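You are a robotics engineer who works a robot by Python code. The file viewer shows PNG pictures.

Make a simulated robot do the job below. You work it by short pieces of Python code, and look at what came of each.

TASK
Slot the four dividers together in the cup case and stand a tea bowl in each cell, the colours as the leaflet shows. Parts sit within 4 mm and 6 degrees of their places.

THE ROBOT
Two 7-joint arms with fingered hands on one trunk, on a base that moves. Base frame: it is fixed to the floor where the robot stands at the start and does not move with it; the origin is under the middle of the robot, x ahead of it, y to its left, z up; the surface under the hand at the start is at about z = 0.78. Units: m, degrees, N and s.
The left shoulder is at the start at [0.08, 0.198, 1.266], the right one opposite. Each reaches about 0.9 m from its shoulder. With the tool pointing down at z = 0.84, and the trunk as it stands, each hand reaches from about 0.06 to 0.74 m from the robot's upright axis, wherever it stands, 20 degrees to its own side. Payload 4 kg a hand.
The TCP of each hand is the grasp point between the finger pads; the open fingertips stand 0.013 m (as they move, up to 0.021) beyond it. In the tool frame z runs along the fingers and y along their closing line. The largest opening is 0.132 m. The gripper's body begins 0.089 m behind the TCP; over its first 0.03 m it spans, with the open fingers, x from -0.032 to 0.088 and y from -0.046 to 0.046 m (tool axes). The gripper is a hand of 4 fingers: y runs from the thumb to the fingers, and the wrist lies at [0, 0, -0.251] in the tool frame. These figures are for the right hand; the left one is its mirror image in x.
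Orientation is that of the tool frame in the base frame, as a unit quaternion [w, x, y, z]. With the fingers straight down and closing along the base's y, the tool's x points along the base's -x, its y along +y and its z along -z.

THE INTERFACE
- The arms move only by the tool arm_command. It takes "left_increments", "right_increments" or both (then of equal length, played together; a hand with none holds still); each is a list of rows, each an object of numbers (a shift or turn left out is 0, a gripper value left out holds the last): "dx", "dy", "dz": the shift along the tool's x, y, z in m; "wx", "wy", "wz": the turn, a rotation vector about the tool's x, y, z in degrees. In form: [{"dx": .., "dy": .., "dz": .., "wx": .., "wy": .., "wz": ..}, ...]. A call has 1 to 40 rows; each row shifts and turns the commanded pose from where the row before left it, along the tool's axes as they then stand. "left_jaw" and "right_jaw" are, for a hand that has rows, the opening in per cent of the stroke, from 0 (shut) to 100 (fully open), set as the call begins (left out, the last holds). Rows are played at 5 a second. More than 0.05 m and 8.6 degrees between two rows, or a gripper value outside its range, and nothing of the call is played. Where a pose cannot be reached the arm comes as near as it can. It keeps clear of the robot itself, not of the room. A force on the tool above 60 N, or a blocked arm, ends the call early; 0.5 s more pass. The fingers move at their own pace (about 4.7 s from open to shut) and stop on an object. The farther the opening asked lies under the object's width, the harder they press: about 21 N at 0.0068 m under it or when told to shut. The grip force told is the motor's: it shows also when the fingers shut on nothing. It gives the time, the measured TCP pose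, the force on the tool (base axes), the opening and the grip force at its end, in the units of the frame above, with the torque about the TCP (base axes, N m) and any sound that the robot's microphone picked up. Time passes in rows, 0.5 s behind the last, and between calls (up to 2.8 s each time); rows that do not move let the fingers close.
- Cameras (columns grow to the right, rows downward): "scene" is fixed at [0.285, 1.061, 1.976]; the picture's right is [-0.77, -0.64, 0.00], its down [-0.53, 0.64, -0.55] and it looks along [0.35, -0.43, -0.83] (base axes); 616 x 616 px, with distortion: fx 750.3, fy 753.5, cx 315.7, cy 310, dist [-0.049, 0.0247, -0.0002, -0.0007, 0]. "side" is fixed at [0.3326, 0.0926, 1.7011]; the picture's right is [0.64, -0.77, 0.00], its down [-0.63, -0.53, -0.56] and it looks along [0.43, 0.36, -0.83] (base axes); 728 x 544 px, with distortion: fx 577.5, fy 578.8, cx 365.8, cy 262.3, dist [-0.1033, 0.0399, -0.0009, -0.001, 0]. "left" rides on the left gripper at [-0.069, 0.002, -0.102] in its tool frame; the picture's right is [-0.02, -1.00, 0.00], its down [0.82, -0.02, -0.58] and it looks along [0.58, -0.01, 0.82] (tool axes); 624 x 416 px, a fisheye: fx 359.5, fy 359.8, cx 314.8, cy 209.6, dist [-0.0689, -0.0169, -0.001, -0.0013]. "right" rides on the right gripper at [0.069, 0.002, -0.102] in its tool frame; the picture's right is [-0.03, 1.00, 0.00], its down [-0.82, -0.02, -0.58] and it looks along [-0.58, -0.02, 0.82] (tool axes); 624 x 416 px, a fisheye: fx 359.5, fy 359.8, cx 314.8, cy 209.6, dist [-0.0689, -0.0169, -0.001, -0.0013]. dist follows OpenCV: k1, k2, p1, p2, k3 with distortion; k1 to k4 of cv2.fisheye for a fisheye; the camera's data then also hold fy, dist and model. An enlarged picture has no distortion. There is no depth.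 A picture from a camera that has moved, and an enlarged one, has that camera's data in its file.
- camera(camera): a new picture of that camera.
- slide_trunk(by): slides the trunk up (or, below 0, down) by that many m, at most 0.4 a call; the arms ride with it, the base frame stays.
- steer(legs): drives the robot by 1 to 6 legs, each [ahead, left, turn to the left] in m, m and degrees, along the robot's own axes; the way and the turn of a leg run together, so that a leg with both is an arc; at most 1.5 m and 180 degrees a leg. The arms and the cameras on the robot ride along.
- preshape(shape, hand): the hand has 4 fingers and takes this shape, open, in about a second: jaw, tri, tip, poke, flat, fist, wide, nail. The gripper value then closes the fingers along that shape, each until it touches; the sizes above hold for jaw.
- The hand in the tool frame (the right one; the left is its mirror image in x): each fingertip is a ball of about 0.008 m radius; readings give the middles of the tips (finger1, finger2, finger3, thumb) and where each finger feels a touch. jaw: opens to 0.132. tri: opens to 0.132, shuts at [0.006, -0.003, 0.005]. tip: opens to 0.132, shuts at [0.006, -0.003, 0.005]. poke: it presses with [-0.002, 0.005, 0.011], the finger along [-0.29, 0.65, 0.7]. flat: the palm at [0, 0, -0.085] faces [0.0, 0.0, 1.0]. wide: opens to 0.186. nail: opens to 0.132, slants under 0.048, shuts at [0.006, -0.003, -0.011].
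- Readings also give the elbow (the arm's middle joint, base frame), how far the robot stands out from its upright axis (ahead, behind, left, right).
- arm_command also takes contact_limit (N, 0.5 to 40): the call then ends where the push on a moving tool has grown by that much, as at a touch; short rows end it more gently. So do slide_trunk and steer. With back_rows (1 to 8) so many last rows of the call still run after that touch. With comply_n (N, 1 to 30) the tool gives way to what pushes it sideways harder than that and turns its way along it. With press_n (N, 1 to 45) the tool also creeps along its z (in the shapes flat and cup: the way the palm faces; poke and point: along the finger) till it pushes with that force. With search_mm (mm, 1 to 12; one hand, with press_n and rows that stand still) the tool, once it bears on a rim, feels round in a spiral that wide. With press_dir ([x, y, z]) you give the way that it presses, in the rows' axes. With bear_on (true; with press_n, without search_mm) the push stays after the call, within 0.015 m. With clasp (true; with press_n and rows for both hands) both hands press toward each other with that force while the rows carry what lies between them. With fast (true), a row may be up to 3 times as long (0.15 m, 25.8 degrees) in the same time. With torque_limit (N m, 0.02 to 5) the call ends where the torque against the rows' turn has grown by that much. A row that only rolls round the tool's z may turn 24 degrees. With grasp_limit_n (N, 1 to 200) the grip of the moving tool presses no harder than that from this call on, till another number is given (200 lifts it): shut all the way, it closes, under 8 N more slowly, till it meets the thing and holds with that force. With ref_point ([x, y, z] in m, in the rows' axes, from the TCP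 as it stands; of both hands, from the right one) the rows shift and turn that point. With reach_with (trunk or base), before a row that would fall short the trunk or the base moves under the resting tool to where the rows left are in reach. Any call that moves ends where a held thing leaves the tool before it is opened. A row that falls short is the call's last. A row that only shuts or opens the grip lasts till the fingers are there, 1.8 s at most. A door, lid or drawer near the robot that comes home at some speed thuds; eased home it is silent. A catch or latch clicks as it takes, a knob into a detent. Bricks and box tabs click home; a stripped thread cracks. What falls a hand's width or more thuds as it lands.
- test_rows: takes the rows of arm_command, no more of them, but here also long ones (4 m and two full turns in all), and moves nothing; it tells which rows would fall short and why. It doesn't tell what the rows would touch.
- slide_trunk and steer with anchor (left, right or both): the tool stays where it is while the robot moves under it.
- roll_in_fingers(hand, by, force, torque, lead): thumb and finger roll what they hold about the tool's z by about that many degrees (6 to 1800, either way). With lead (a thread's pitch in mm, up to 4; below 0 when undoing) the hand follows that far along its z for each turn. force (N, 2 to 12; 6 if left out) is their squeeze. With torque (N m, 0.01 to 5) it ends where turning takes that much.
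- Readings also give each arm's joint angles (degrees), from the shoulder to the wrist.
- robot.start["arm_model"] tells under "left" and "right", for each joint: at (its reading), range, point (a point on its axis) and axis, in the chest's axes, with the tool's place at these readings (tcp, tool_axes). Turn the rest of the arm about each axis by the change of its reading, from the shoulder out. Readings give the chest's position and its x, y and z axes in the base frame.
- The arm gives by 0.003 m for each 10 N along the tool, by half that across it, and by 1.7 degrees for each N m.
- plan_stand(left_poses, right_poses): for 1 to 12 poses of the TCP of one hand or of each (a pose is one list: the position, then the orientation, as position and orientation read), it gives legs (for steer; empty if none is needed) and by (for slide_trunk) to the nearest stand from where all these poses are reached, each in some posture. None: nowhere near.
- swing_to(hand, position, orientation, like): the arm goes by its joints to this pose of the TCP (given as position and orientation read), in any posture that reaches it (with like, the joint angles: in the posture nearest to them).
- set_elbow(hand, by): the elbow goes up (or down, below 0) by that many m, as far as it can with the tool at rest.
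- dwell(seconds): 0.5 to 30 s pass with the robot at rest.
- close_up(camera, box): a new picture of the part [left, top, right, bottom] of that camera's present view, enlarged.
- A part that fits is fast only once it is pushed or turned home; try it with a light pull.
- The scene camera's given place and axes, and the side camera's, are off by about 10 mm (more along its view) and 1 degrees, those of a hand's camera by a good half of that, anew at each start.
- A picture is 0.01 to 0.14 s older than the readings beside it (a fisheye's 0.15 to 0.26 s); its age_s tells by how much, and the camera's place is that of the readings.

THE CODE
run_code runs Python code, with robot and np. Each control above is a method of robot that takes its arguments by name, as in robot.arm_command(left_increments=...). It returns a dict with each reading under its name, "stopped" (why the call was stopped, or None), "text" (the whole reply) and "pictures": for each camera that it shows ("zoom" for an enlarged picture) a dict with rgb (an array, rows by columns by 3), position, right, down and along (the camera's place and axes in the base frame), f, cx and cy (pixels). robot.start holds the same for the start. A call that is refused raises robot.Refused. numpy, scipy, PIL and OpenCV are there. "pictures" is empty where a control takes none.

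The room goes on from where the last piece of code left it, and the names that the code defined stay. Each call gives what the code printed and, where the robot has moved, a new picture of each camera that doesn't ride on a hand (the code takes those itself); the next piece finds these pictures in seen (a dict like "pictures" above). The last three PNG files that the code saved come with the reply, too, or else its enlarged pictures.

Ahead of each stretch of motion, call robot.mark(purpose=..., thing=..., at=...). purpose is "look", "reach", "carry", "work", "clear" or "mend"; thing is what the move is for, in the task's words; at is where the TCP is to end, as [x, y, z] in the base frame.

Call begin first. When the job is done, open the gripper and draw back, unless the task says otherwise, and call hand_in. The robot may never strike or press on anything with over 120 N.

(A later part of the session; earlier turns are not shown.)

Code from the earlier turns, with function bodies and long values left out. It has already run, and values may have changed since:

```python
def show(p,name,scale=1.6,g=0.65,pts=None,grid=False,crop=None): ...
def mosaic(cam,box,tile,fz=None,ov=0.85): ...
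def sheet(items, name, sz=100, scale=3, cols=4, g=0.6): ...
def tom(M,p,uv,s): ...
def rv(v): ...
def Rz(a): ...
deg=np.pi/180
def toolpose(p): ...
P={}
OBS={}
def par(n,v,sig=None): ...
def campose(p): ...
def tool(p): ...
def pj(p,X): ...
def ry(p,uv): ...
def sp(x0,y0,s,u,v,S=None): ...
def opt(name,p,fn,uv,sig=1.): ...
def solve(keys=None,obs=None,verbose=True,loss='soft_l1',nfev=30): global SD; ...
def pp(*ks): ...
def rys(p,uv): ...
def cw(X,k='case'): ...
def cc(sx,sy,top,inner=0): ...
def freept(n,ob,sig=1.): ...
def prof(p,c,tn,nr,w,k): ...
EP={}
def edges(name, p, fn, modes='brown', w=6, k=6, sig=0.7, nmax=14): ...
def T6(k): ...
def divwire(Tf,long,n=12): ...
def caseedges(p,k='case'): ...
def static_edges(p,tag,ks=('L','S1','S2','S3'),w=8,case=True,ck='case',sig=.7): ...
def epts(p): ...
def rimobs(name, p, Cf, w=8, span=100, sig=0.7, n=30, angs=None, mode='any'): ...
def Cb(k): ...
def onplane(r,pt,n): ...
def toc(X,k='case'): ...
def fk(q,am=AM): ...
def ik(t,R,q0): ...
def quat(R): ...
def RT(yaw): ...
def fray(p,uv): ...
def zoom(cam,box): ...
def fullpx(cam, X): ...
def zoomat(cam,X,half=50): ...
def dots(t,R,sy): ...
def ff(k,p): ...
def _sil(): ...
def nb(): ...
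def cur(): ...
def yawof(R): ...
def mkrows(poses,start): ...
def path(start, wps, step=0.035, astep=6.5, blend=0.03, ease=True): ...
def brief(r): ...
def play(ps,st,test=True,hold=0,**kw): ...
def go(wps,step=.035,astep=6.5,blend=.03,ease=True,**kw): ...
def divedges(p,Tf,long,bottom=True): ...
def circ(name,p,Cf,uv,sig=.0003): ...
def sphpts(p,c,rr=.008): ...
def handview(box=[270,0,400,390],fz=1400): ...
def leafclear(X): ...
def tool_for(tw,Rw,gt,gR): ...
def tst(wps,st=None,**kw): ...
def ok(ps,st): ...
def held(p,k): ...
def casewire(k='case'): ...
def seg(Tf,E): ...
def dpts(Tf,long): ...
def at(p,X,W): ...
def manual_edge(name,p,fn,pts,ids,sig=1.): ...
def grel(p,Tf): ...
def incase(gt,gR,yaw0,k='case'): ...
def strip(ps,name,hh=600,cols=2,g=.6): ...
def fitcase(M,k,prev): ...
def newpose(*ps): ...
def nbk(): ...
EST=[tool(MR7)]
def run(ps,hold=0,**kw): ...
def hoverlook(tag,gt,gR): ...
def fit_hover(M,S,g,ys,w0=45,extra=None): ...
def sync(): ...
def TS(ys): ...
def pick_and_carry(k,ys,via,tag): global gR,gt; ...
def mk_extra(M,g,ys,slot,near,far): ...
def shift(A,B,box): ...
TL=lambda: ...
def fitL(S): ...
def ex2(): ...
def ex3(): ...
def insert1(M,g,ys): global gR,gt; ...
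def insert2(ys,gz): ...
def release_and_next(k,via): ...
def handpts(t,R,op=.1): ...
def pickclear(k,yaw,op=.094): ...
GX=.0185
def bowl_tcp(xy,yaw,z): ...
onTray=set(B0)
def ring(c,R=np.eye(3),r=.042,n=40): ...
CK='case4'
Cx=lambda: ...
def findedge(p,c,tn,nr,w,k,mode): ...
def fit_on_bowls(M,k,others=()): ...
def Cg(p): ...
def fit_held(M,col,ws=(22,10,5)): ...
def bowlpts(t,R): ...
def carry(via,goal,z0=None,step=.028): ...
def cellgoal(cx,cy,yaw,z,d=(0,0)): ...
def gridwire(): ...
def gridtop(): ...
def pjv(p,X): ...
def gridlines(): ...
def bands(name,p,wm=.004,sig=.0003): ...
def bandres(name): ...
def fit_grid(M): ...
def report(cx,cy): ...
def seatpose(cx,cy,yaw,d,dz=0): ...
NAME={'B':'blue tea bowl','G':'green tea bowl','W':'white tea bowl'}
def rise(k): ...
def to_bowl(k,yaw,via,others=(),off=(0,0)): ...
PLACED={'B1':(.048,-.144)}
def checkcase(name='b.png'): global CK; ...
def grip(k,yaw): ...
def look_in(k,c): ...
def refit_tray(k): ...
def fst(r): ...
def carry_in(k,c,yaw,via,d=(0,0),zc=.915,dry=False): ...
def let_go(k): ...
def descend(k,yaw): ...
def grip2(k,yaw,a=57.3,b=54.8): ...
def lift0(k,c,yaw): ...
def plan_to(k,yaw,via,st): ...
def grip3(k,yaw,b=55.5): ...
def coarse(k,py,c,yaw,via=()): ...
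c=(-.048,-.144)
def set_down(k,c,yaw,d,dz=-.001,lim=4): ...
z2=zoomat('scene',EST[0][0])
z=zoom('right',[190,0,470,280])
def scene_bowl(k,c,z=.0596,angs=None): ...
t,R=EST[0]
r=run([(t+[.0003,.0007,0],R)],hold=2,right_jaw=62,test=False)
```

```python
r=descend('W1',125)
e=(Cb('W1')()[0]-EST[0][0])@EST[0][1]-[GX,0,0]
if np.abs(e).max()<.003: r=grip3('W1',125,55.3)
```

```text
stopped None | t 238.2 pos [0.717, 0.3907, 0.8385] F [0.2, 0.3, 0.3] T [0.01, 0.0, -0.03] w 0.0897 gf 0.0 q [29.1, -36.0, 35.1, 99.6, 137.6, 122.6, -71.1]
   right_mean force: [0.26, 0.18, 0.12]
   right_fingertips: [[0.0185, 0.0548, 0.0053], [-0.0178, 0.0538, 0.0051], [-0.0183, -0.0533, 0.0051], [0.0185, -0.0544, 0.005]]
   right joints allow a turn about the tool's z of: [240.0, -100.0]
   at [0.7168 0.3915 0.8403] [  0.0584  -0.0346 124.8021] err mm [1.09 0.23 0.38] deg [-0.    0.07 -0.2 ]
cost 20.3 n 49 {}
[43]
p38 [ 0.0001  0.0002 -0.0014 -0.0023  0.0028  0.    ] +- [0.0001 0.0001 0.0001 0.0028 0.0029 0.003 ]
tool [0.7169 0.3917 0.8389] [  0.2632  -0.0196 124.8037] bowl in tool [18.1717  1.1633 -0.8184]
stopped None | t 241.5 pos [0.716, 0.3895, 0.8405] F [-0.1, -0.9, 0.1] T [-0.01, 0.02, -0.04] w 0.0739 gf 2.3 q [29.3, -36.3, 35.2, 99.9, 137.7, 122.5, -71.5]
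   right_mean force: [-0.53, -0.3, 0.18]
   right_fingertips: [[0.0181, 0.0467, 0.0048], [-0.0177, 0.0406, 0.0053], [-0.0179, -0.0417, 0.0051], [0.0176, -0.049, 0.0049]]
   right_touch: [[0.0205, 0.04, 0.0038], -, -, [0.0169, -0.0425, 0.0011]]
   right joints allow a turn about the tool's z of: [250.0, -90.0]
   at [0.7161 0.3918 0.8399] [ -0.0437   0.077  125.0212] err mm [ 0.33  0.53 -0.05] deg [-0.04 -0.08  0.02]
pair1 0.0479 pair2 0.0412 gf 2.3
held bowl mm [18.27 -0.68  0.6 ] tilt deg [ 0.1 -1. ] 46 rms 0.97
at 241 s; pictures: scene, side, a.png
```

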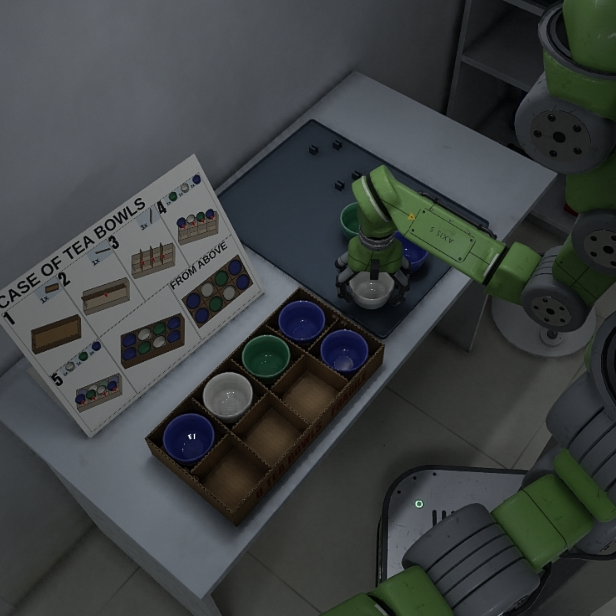

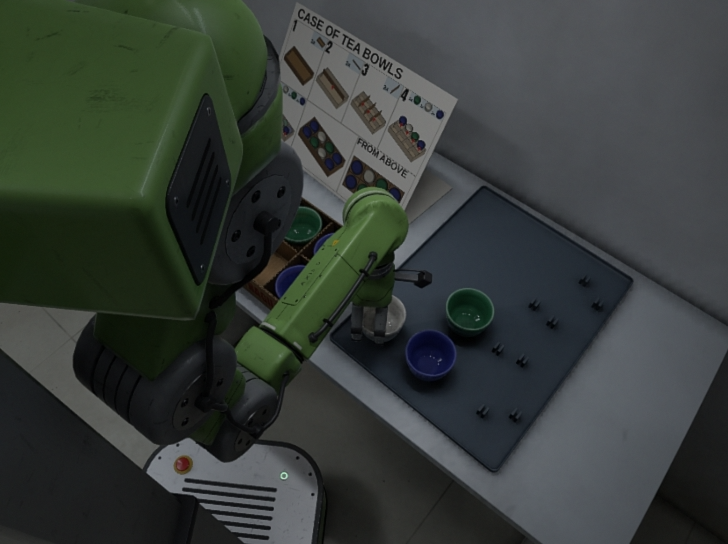

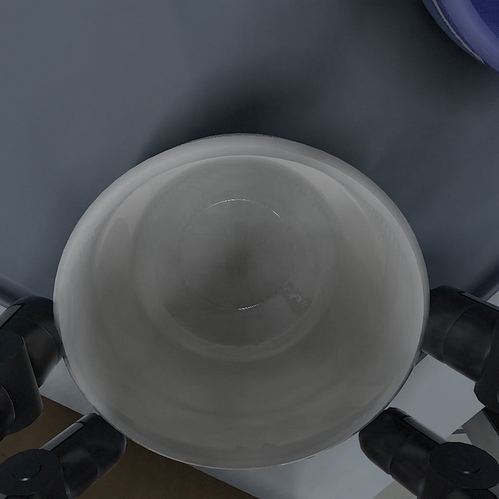

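```python
c=(-.048,-.048)
r=lift0('W1',c,137)
good=carry_in('W1',c,137,[],(-.001,.002),dry=True); print(good)
if good and r['right_mean force'][2]<-.8 and abs(P['gb'][2])<.0025 and abs(P['gb'][3:]).max()<4*deg:
    onTray.discard('W1'); M=carry_in('W1',c,137,[],(-.001,.002))
```

```text
stopped None | t 243.2 pos [0.7164, 0.3904, 0.8442] F [-0.1, 0.1, -1.0] T [0.02, 0.0, 0.01] w 0.0738 gf 1.1 q [29.3, -36.6, 35.8, 100.3, 137.3, 123.4, -72.0]
   right_mean force: [-0.01, -0.07, -0.95]
   right_fingertips: [[0.0179, 0.046, 0.0046], [-0.0181, 0.0404, 0.0045], [-0.0184, -0.0403, 0.0049], [0.0176, -0.049, 0.0049]]
   right_touch: [[0.0195, 0.0396, 0.0042], -, -, [0.0172, -0.043, 0.0006]]
   right joints allow a turn about the tool's z of: [250.0, -80.0]
   at [0.7155 0.391  0.8431] [ -0.0868  -0.0357 124.9916] err mm [-0.29 -0.24 -0.81] deg [ 0.08 -0.05 -0.01]
pair1 0.0475 pair2 0.0403 gf 1.1
held bowl mm [18.29 -1.38  1.03] tilt deg [-0.3 -0.9] 45 rms 0.92
22 leaf 0.13896228269455924
True
22 leaf 0.13896228269455924
stopped None | t 248.7 pos [0.6628, 0.631, 0.8655] F [-0.4, 0.2, -1.8] T [-0.03, 0.04, -0.02] w 0.0738 gf 2.2 q [-20.0, -18.2, 31.6, 92.7, 129.5, 134.7, -41.7]
   right_mean force: [0.37, 0.05, -1.34]
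   right_fingertips: [[0.0179, 0.046, 0.0046], [-0.0181, 0.0404, 0.0045], [-0.0179, -0.041, 0.0051], [0.0176, -0.049, 0.0049]]
   right_touch: [[0.02, 0.0398, 0.0029], -, -, [0.017, -0.0434, 0.001]]
   right joints allow a turn about the tool's z of: [220.0, -140.0]
   at [0.6645 0.632  0.865 ] [  0.0912   0.3262 136.5818] err mm [ 0.73  0.14 -0.99] deg [-0.29 -0.17 -0.18]
held bowl mm [18.46 -1.09  0.93] tilt deg [-0.9  0.3] 43 rms 1.01
cost 0.6 n 21 {}
[11  0  0  0  1  1  2  0] {0: 0.01, 4: -0.02, 5: 0.12, 6: -0.05}
p39 [ 0.0001 -0.0003  0.0008 -0.0003 -0.0006  0.0007] +- [0.0003 0.0002 0.0003 0.0023 0.0027 0.0018]
bowl in cell mm [ 0.5  2.7 85.8] hand [  0.03   0.34 136.6 ]
[[-31.9, -31.5, 82.1], [-54.5, -2.9, 82.0], [1.0, 56.6, 81.3], [32.5, 38.3, 81.7]]
at 249 s; pictures: scene, side, a.png, b.png
```

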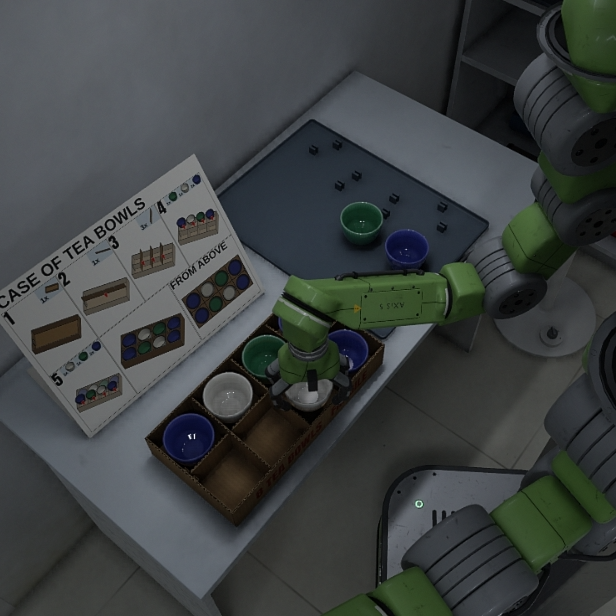

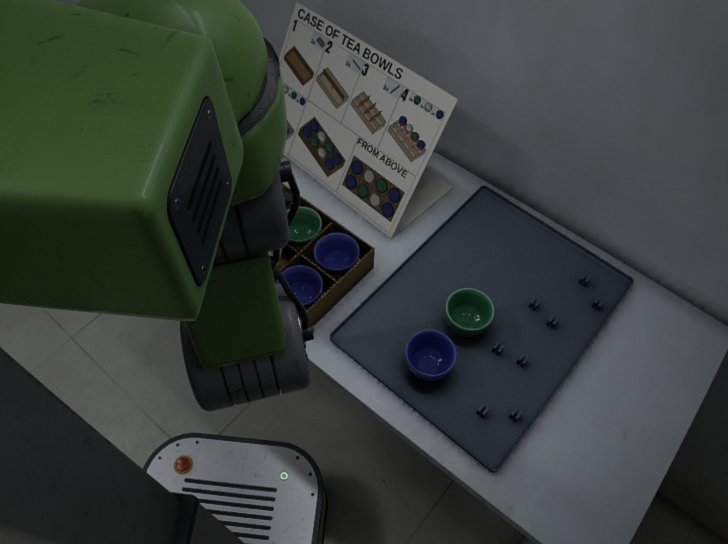

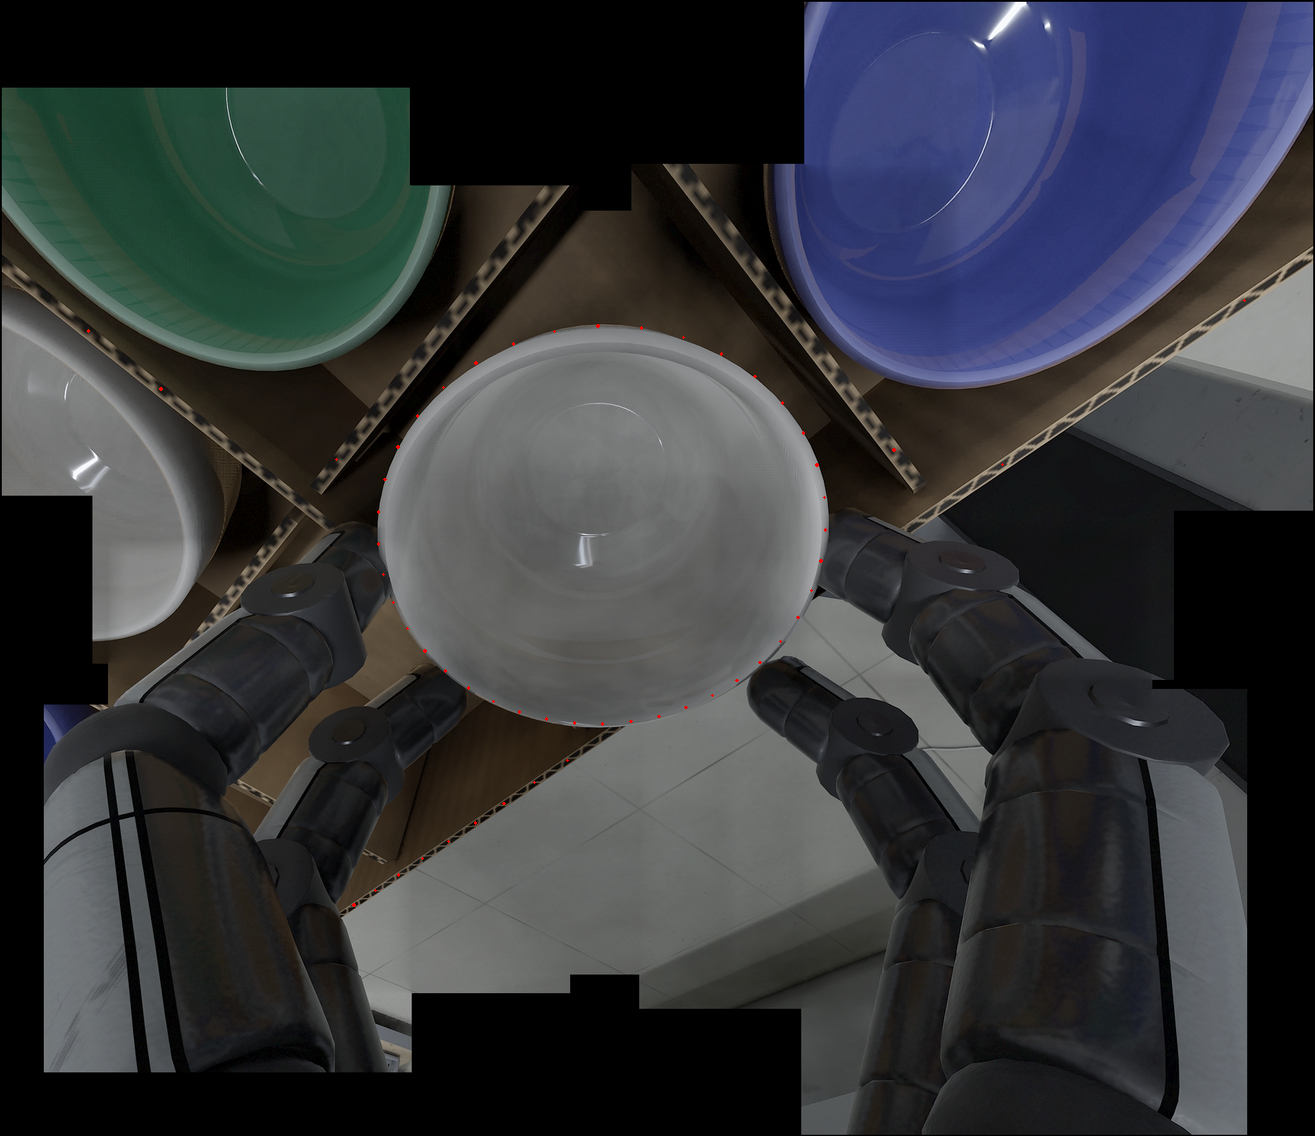

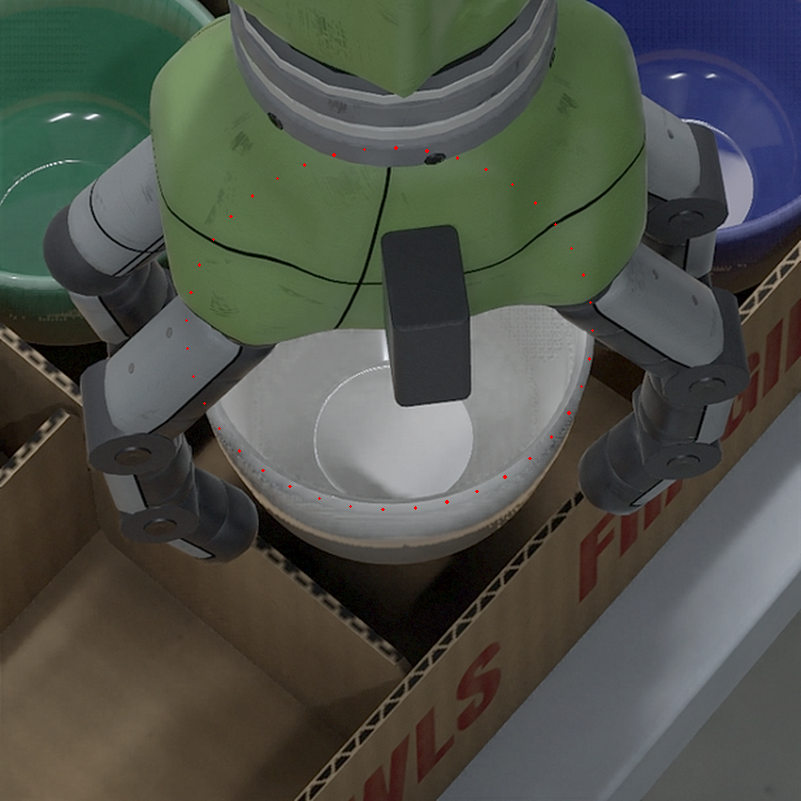

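```python
def set_down2(k,c,yaw,d1,d2,dz=-.0007,lim=5):
    ps=[]
    for h,f in((.022,0),(.0185,0),(.015,0),(.012,0),(.009,0),(.0065,.3),(.004,.7),(.002,1),(.0008,1),(0,1)):
        d=np.array(d1)*(1-f)+np.array(d2)*f; ps.append(seatpose(*c,yaw,d,dz+h))
    r=run(ps,hold=3,contact_limit=lim); fst(r)
    z2=zoomat('scene',EST[0][0]); show(z2,'b.png',1.2,pts=pj(z2,ring(cw([*c,.0596],CK)[0],np.eye(3))))
    z=zoom('right',[190,0,470,280]); fit_held(z,k[0],(8,4)); show(z,'a.png',1); return r
r=set_down2('W1',c,137.5,(-.002,.003),(-.0014,.0017))
```

```text
stopped None | t 251.8 pos [0.6617, 0.629, 0.8408] F [-0.1, 0.1, -1.1] T [-0.01, 0.05, 0.01] w 0.0729 gf 0.8 q [-19.8, -17.1, 27.5, 91.9, 134.4, 128.0, -37.8]
   right_mean force: [-0.39, -0.05, -0.99]
   right_fingertips: [[0.0179, 0.046, 0.0046], [-0.0181, 0.0404, 0.0045], [-0.0184, -0.0399, 0.0049], [0.0176, -0.049, 0.0049]]
   right_touch: [[0.0194, 0.0405, 0.0042], -, -, [0.0166, -0.0436, 0.0009]]
   right joints allow a turn about the tool's z of: [210.0, -140.0]
   at [0.6626 0.6307 0.8402] [ -0.0065  -0.0887 137.109 ] err mm [0.03 0.09 1.17] deg [0.07 0.06 0.14]
pair1 0.0475 pair2 0.0402 gf 0.8
held bowl mm [18.22 -1.34  1.51] tilt deg [-0.3 -0.7] 47 rms 0.92
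at 252 s; pictures: scene, side, b.png, a.png
```

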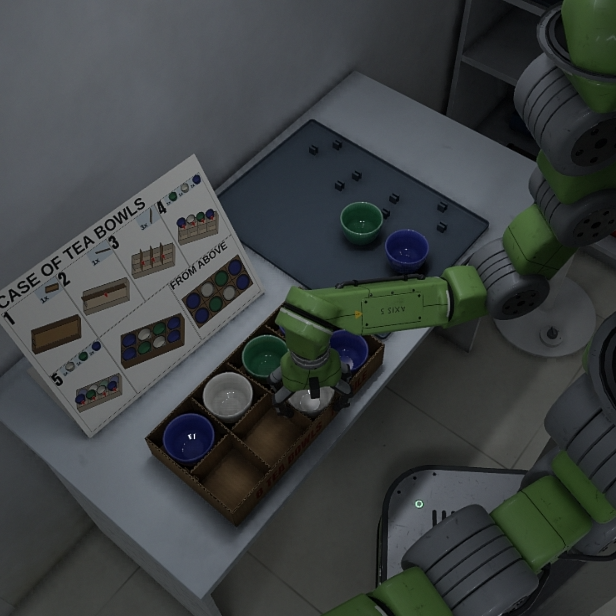

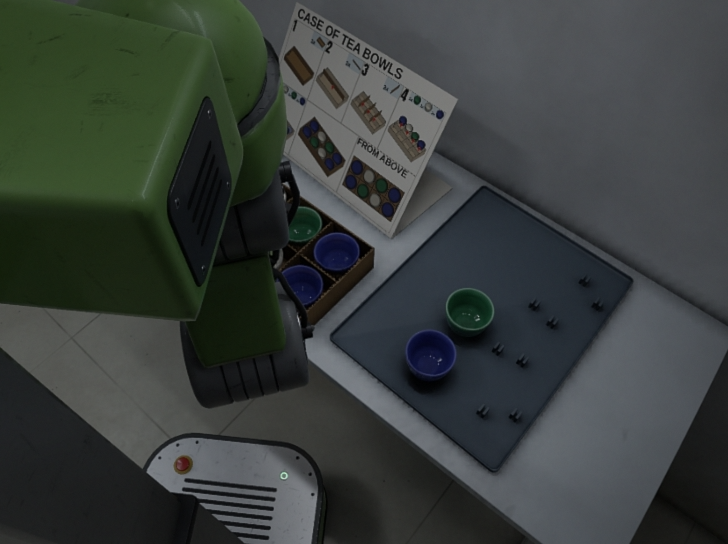

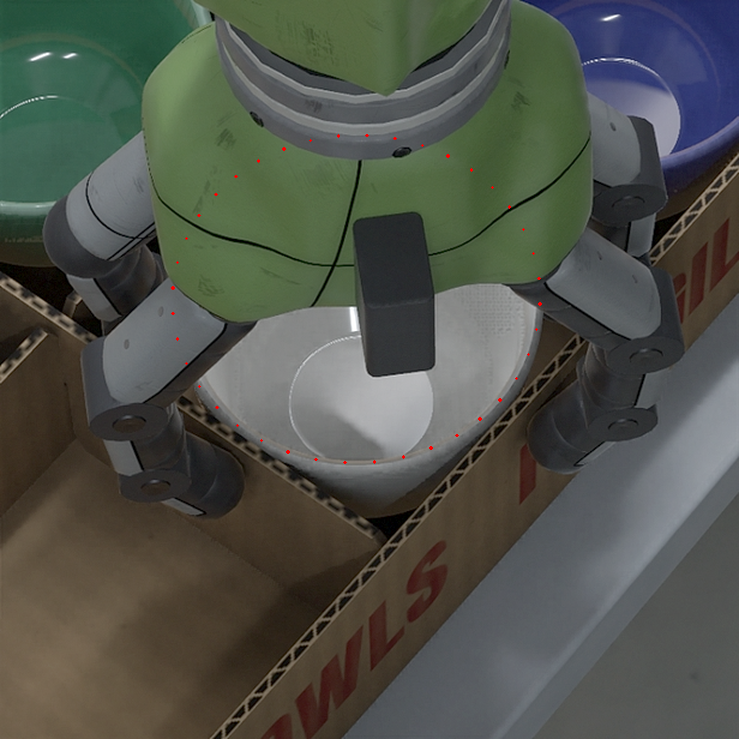

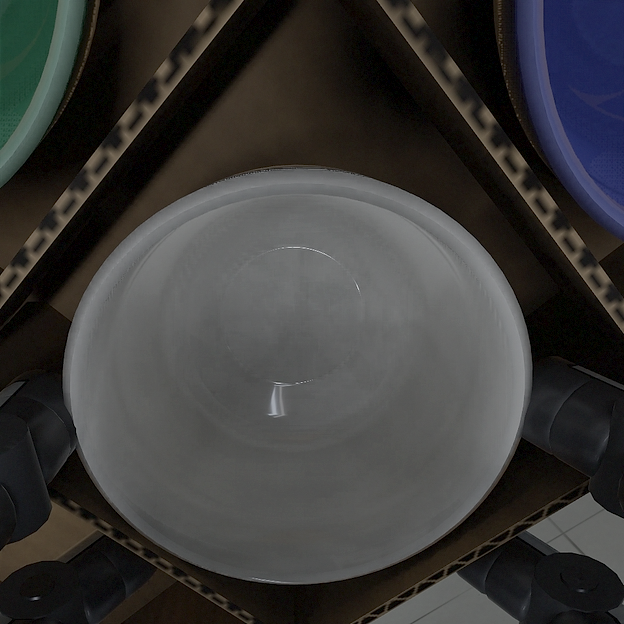

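```python
S=checkcase('c.png'); M=look_in('W1',c)
```

```text
case11 [ 0.7267  0.6647  0.7792 -0.0093] moved mm [ 0.011  -0.0331  0.0007  0.0236] rms 0.5604064020604179 59
grid [  0.7 -95.1  13.   -1.    0.   96.7 -40.4]
G1 off mm [ 2.2 -0.4] n 36 med 0.9
W2 off mm [2.2 0. ] n 40 med 1.33
B2 off mm [-1.7  1. ] n 35 med 0.66
B4 off mm [-0.1  1.2] n 18 med 0.47
held bowl mm [18.38 -1.3   0.45] tilt deg [-0.7  0.6] 45 rms 1.08
cost 3.3 n 19 {}
[11  0  0  0  1  0  1  0] {0: 0.02, 4: -0.19, 6: -0.12}
p40 [-0.0008  0.0028 -0.0003 -0.0004 -0.0001 -0.0005] +- [0.0003 0.0004 0.0003 0.0023 0.003  0.0022]
bowl in cell mm [-2.1  4.9 60.2] hand [ -0.01  -0.09 137.09]
[[-34.3, -29.7, 56.1], [-57.1, -1.3, 56.2], [-3.2, 58.2, 55.9], [29.5, 40.6, 55.8]]
at 252 s; pictures: c.png, a.png, b.png
```

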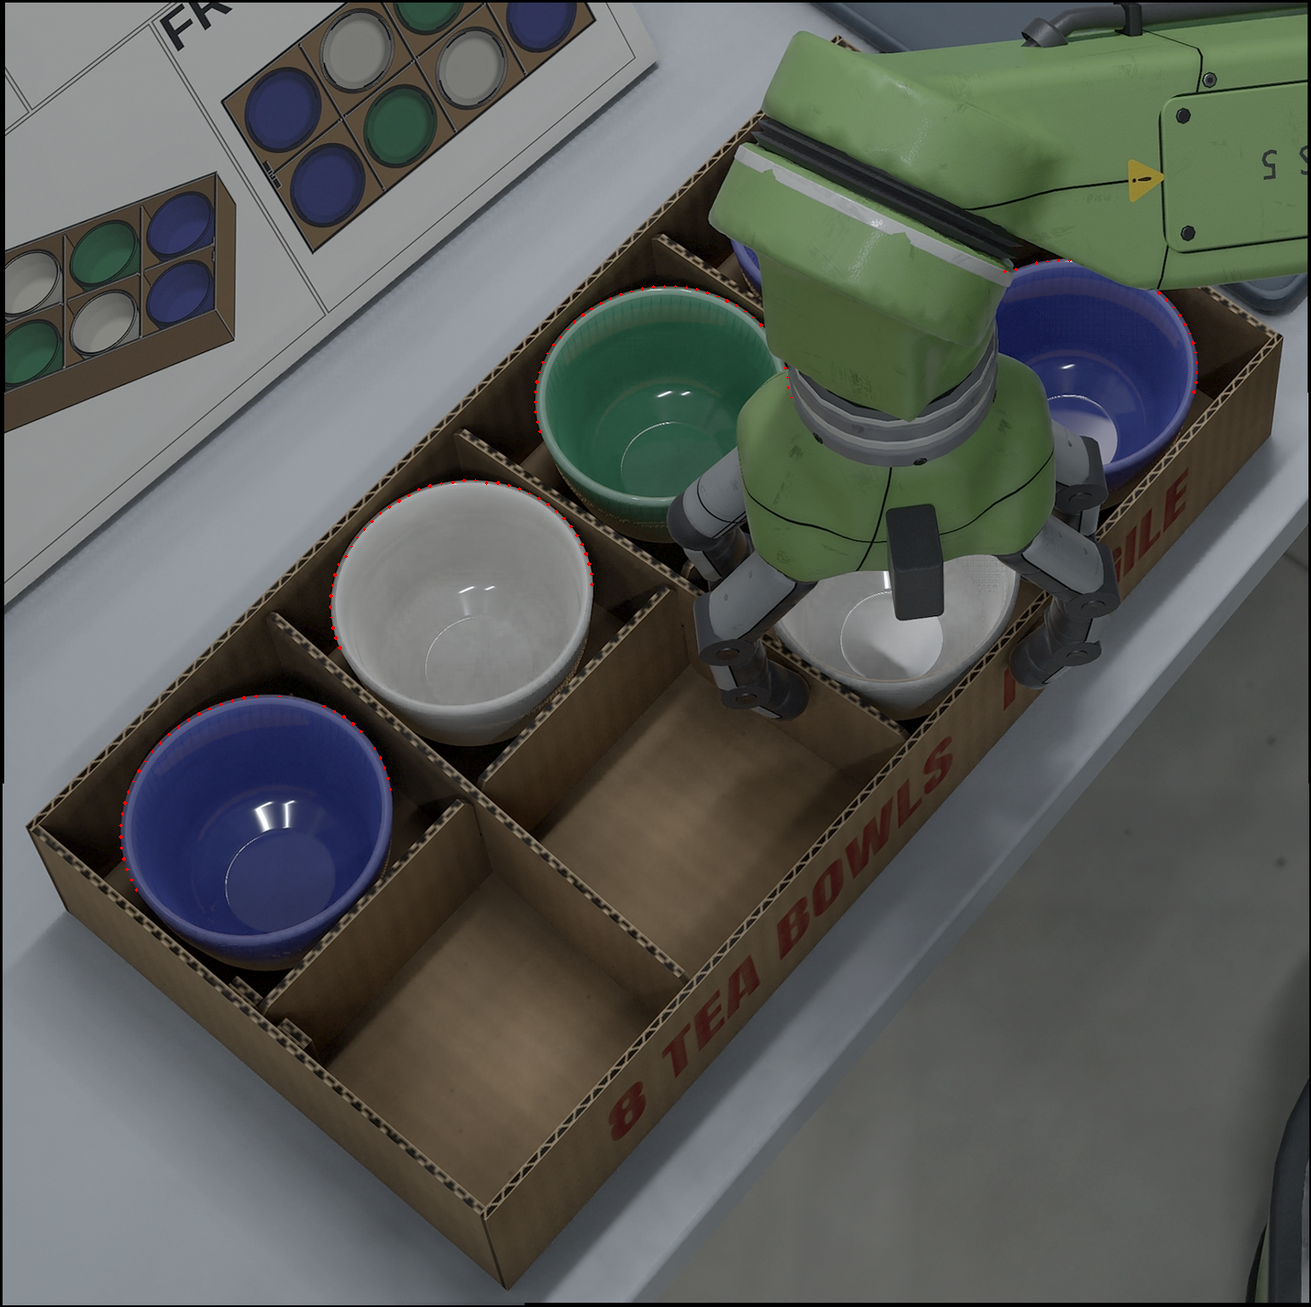

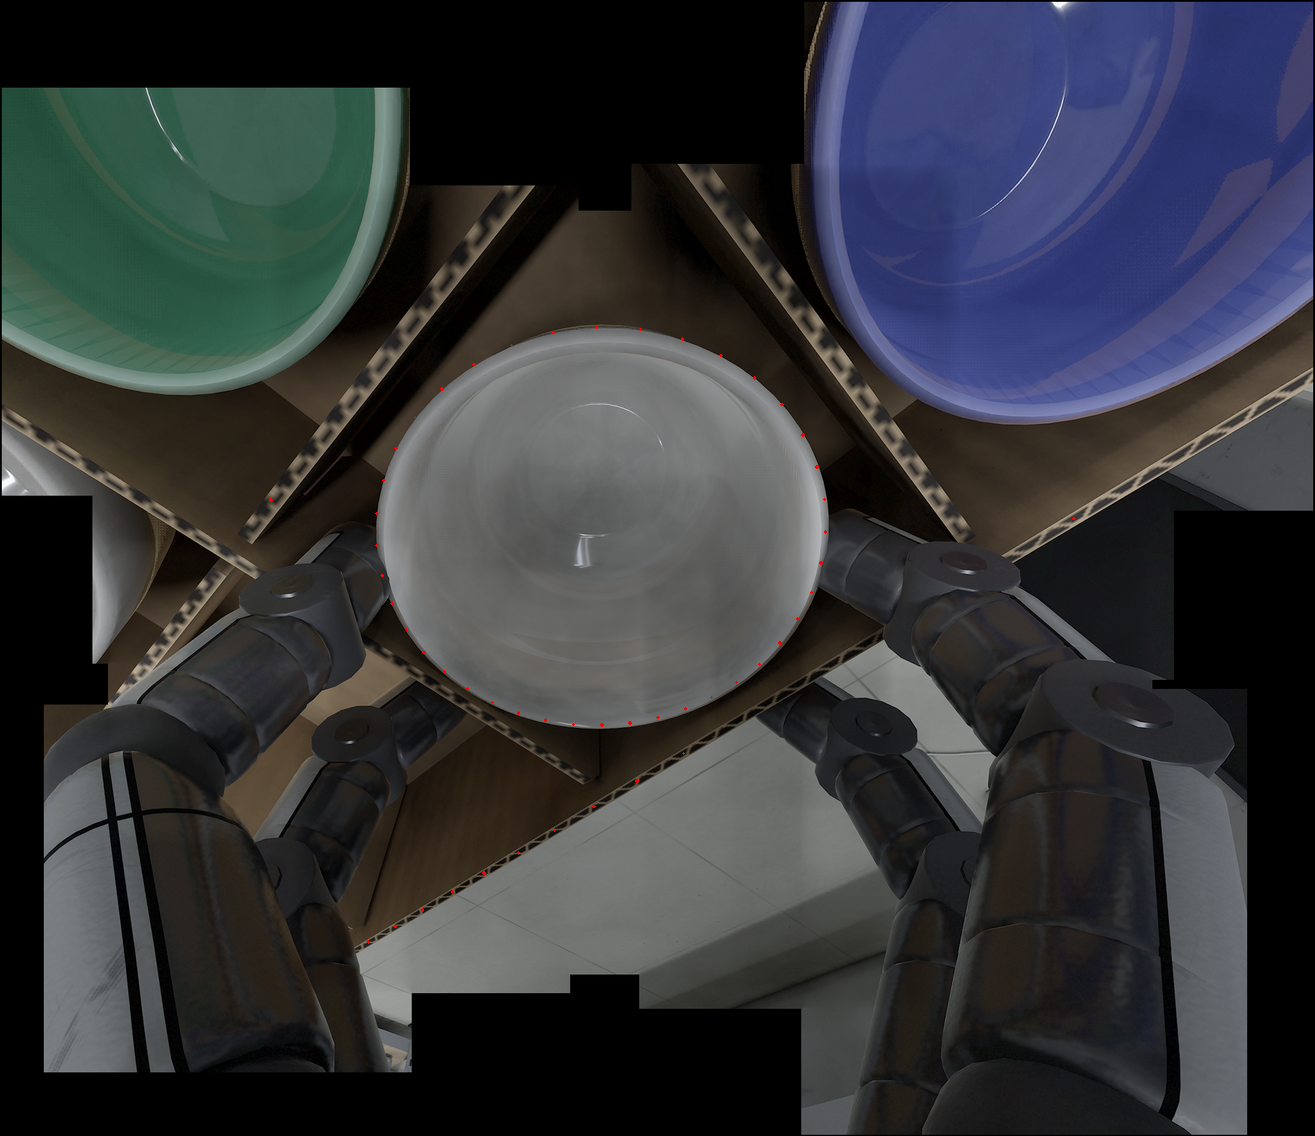

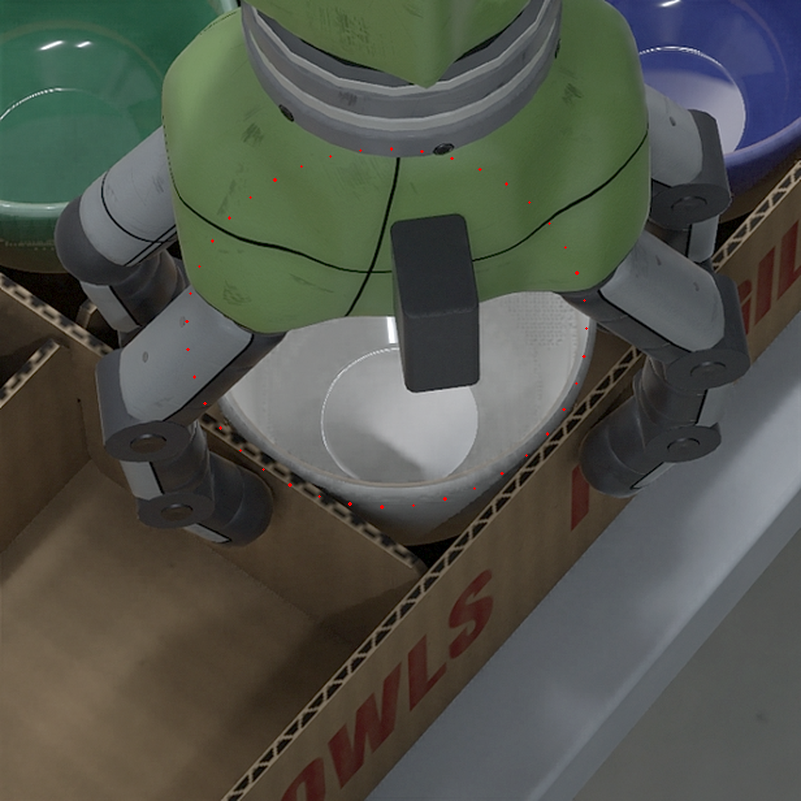

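```python
def gridscan(S):
    # search each short divider's yaw for the best band match, then refine
    g0=P['grid'].copy()
    for i,yn in enumerate((-.096,0,.096)):
        best=None
        for yw in np.arange(-.08,.081,.02):
            P['grid']=g0.copy(); P['grid'][1+2*i]=yn; P['grid'][2+2*i]=yw
            n=bands('t_g',S); sc=n[5+i]; del OBS['t_g']
            if best is None or sc>best[0]: best=(sc,yw)
        g0[1+2*i]=yn; g0[2+2*i]=best[1]
    P['grid']=g0
    for _ in range(2):
        n=bands('t_g',S); solve(keys=['grid'],obs=['t_g'],verbose=False); del OBS['t_g']
    print(n,'grid',(P['grid']*1000).round(1))
gridscan(S); show(S,'c.png',.85,pts=EP['t_g'][1])
M=look_in('W1',c)
```

```text
[16  1 23  7  1  1  4  6] grid [  0.7 -95.1  12.9   0.2  48.2  96.8 -40.2]
held bowl mm [18.37 -1.32  0.51] tilt deg [-0.8  0.5] 46 rms 0.99
cost 0.6 n 19 {}
[11  0  0  0  1  0  1  0] {0: -0.0, 4: -0.11, 6: -0.02}
p41 [-0.0009  0.0002 -0.0004 -0.0005 -0.     -0.0004] +- [0.0003 0.0004 0.0003 0.0023 0.003  0.0022]
bowl in cell mm [-2.1  2.3 60.1] hand [ -0.01  -0.09 137.09]
[[-34.4, -32.4, 56.0], [-57.2, -4.0, 56.1], [-3.3, 55.6, 55.7], [29.4, 38.0, 55.7]]
at 252 s; pictures: c.png, a.png, b.png
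```

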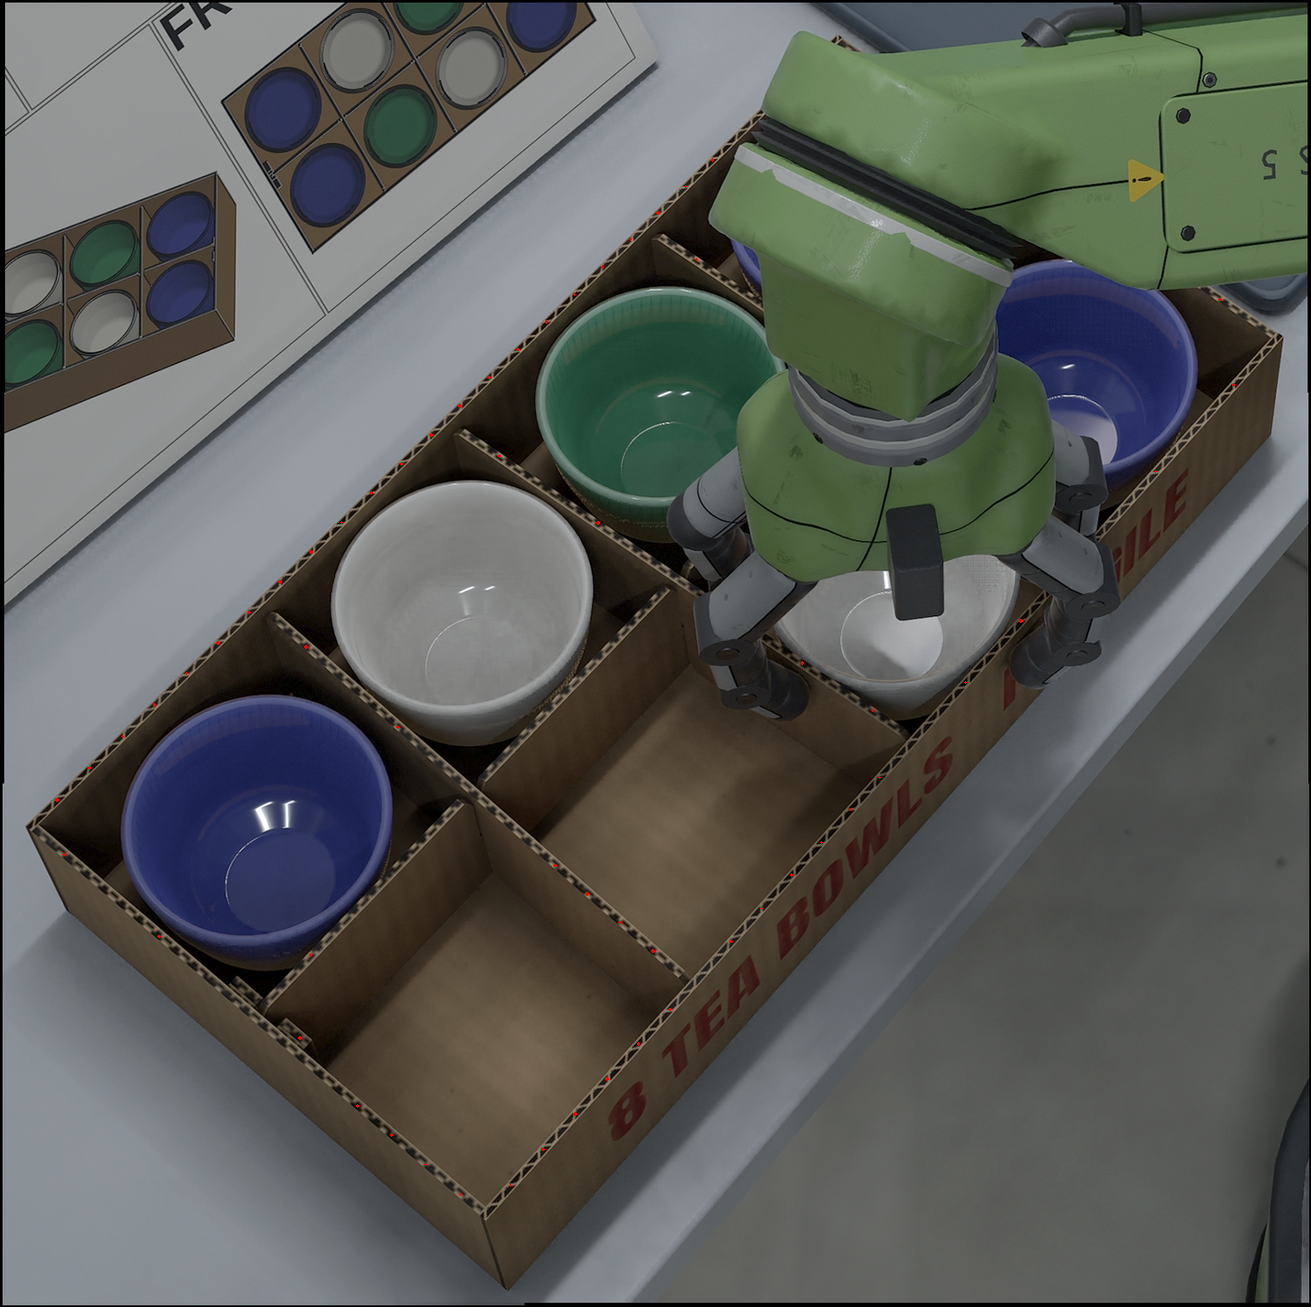

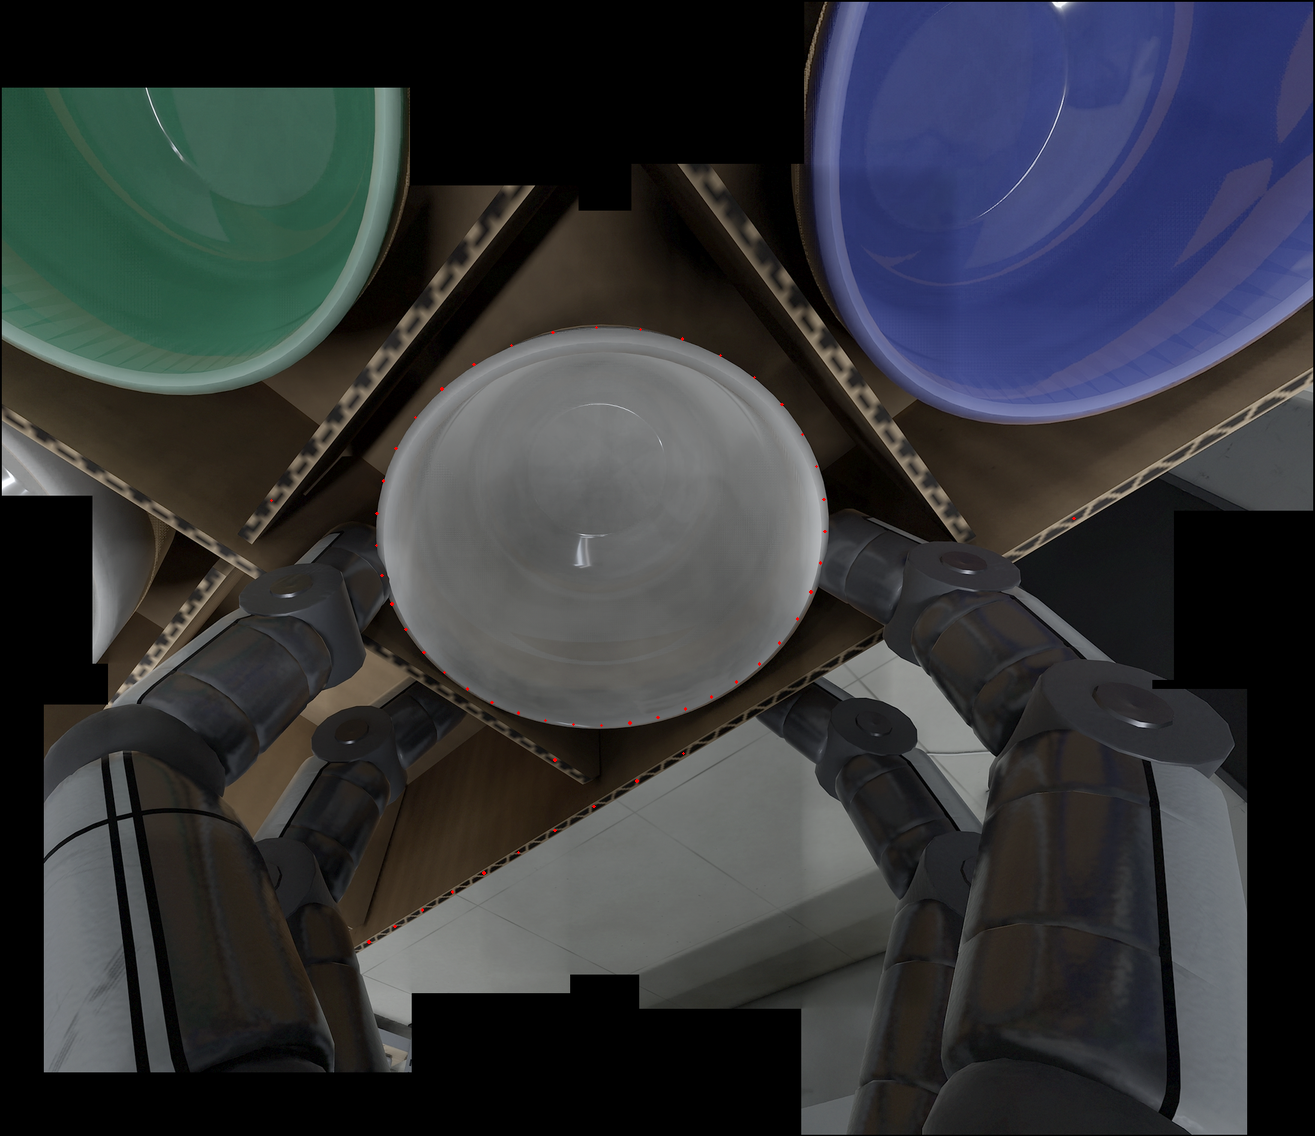

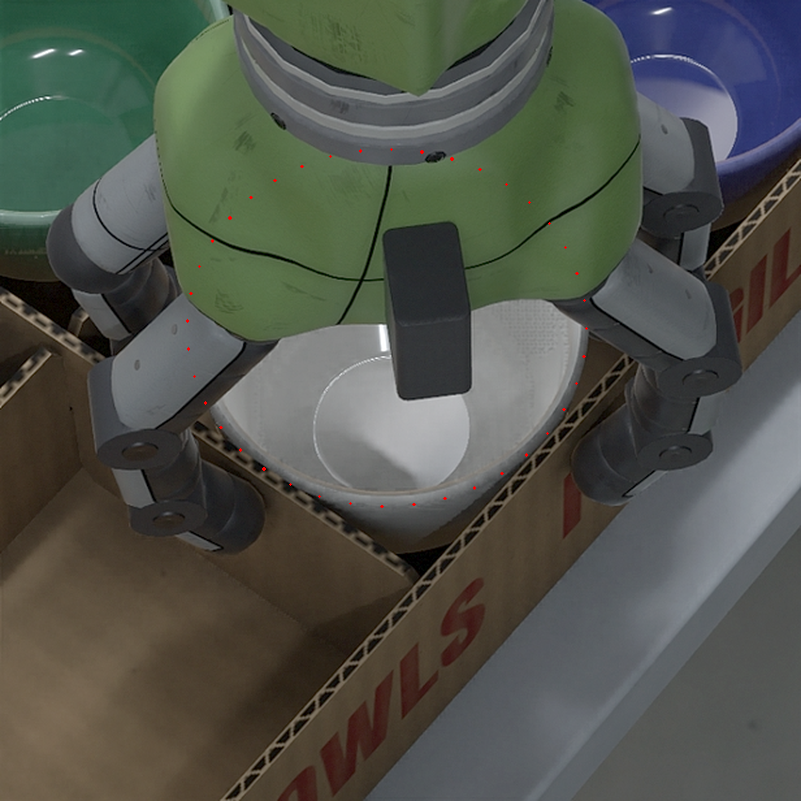

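```python
t,R=EST[0]
r=run([(t+[.0008,-.0008,-.0002],R),(t+[.0009,-.0009,-.0013],R)],hold=4,contact_limit=5); fst(r)
if r['stopped'] or r['right_mean force'][2]>-.6:
    robot.mark(purpose="clear",thing=NAME['W'],at=[float(EST[0][0][0]),float(EST[0][0][1]),.872])
    t,R=EST[0]
    r=run([],hold=3,right_jaw=59,test=False); fst(r)
    r=run([(t+[.0006,.0008,.0005],R)],hold=2,right_jaw=62,test=False); fst(r)
    PLACED['W1']=c
    S=mosaic("scene",[140,280,390,530],(100,100)); gridscan(S); show(S,'c.png',.85,pts=EP['t_g'][1])
```

```text
stopped None | t 253.4 pos [0.6629, 0.6298, 0.8392] F [-1.2, 0.6, 0.2] T [-0.03, 0.02, -0.01] w 0.0734 gf 1.6 q [-19.5, -16.9, 27.3, 91.7, 134.6, 127.7, -37.9]
   right_mean force: [-0.82, 0.24, 0.12]
   right_fingertips: [[0.0179, 0.046, 0.0046], [-0.0177, 0.0412, 0.0052], [-0.0184, -0.0399, 0.0049], [0.0176, -0.049, 0.0049]]
   right_touch: [[0.0201, 0.0404, 0.004], [-0.0142, 0.0355, 0.005], -, [0.0168, -0.0431, 0.0001]]
   right joints allow a turn about the tool's z of: [210.0, -140.0]
   at [0.6635 0.6305 0.8392] [  0.1918  -0.0372 137.0139] err mm [0.87 0.47 0.72] deg [-0.19  0.1  -0.08]
pair1 0.0475 pair2 0.0406 gf 1.6
stopped None | t 254.9 pos [0.6645, 0.6293, 0.838] F [0.2, -0.1, -0.1] T [0.01, -0.03, -0.01] w 0.0771 gf 0.0 q [-19.5, -16.9, 27.2, 91.7, 134.7, 127.5, -37.8]
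   right_mean force: [-0.27, 0.26, 0.04]
   right_fingertips: [[0.0183, 0.0469, 0.0051], [-0.0182, 0.0454, 0.0051], [-0.0185, -0.044, 0.0047], [0.0176, -0.049, 0.0049]]
   right_touch: [-, -, -, [0.0164, -0.0424, 0.0003]]
   right joints allow a turn about the tool's z of: [210.0, -140.0]
pair1 0.048 pair2 0.0447 gf 0.0
stopped None | t 255.7 pos [0.6632, 0.6306, 0.8394] F [0.1, -0.1, -0.2] T [0.04, -0.02, 0.0] w 0.081 gf 0.2 q [-19.6, -16.7, 27.3, 91.6, 134.6, 127.6, -37.8]
   right_mean force: [-0.04, 0.13, 0.09]
   right_fingertips: [[0.0184, 0.0489, 0.0048], [-0.0181, 0.0482, 0.0051], [-0.0181, -0.0479, 0.0053], [0.0182, -0.0504, 0.0043]]
   right joints allow a turn about the tool's z of: [210.0, -140.0]
   at [0.6637 0.631  0.8402] [ -0.0103  -0.1328 137.047 ] err mm [0.47 0.12 1.14] deg [ 0.03  0.03 -0.04]
pair1 0.0496 pair2 0.048 gf 0.2
[16  1 22  7  1  1  3  6] grid [  0.9 -94.5  16.4   0.8  14.2  97.7 -40.3]
at 256 s; pictures: scene, side, c.png
```

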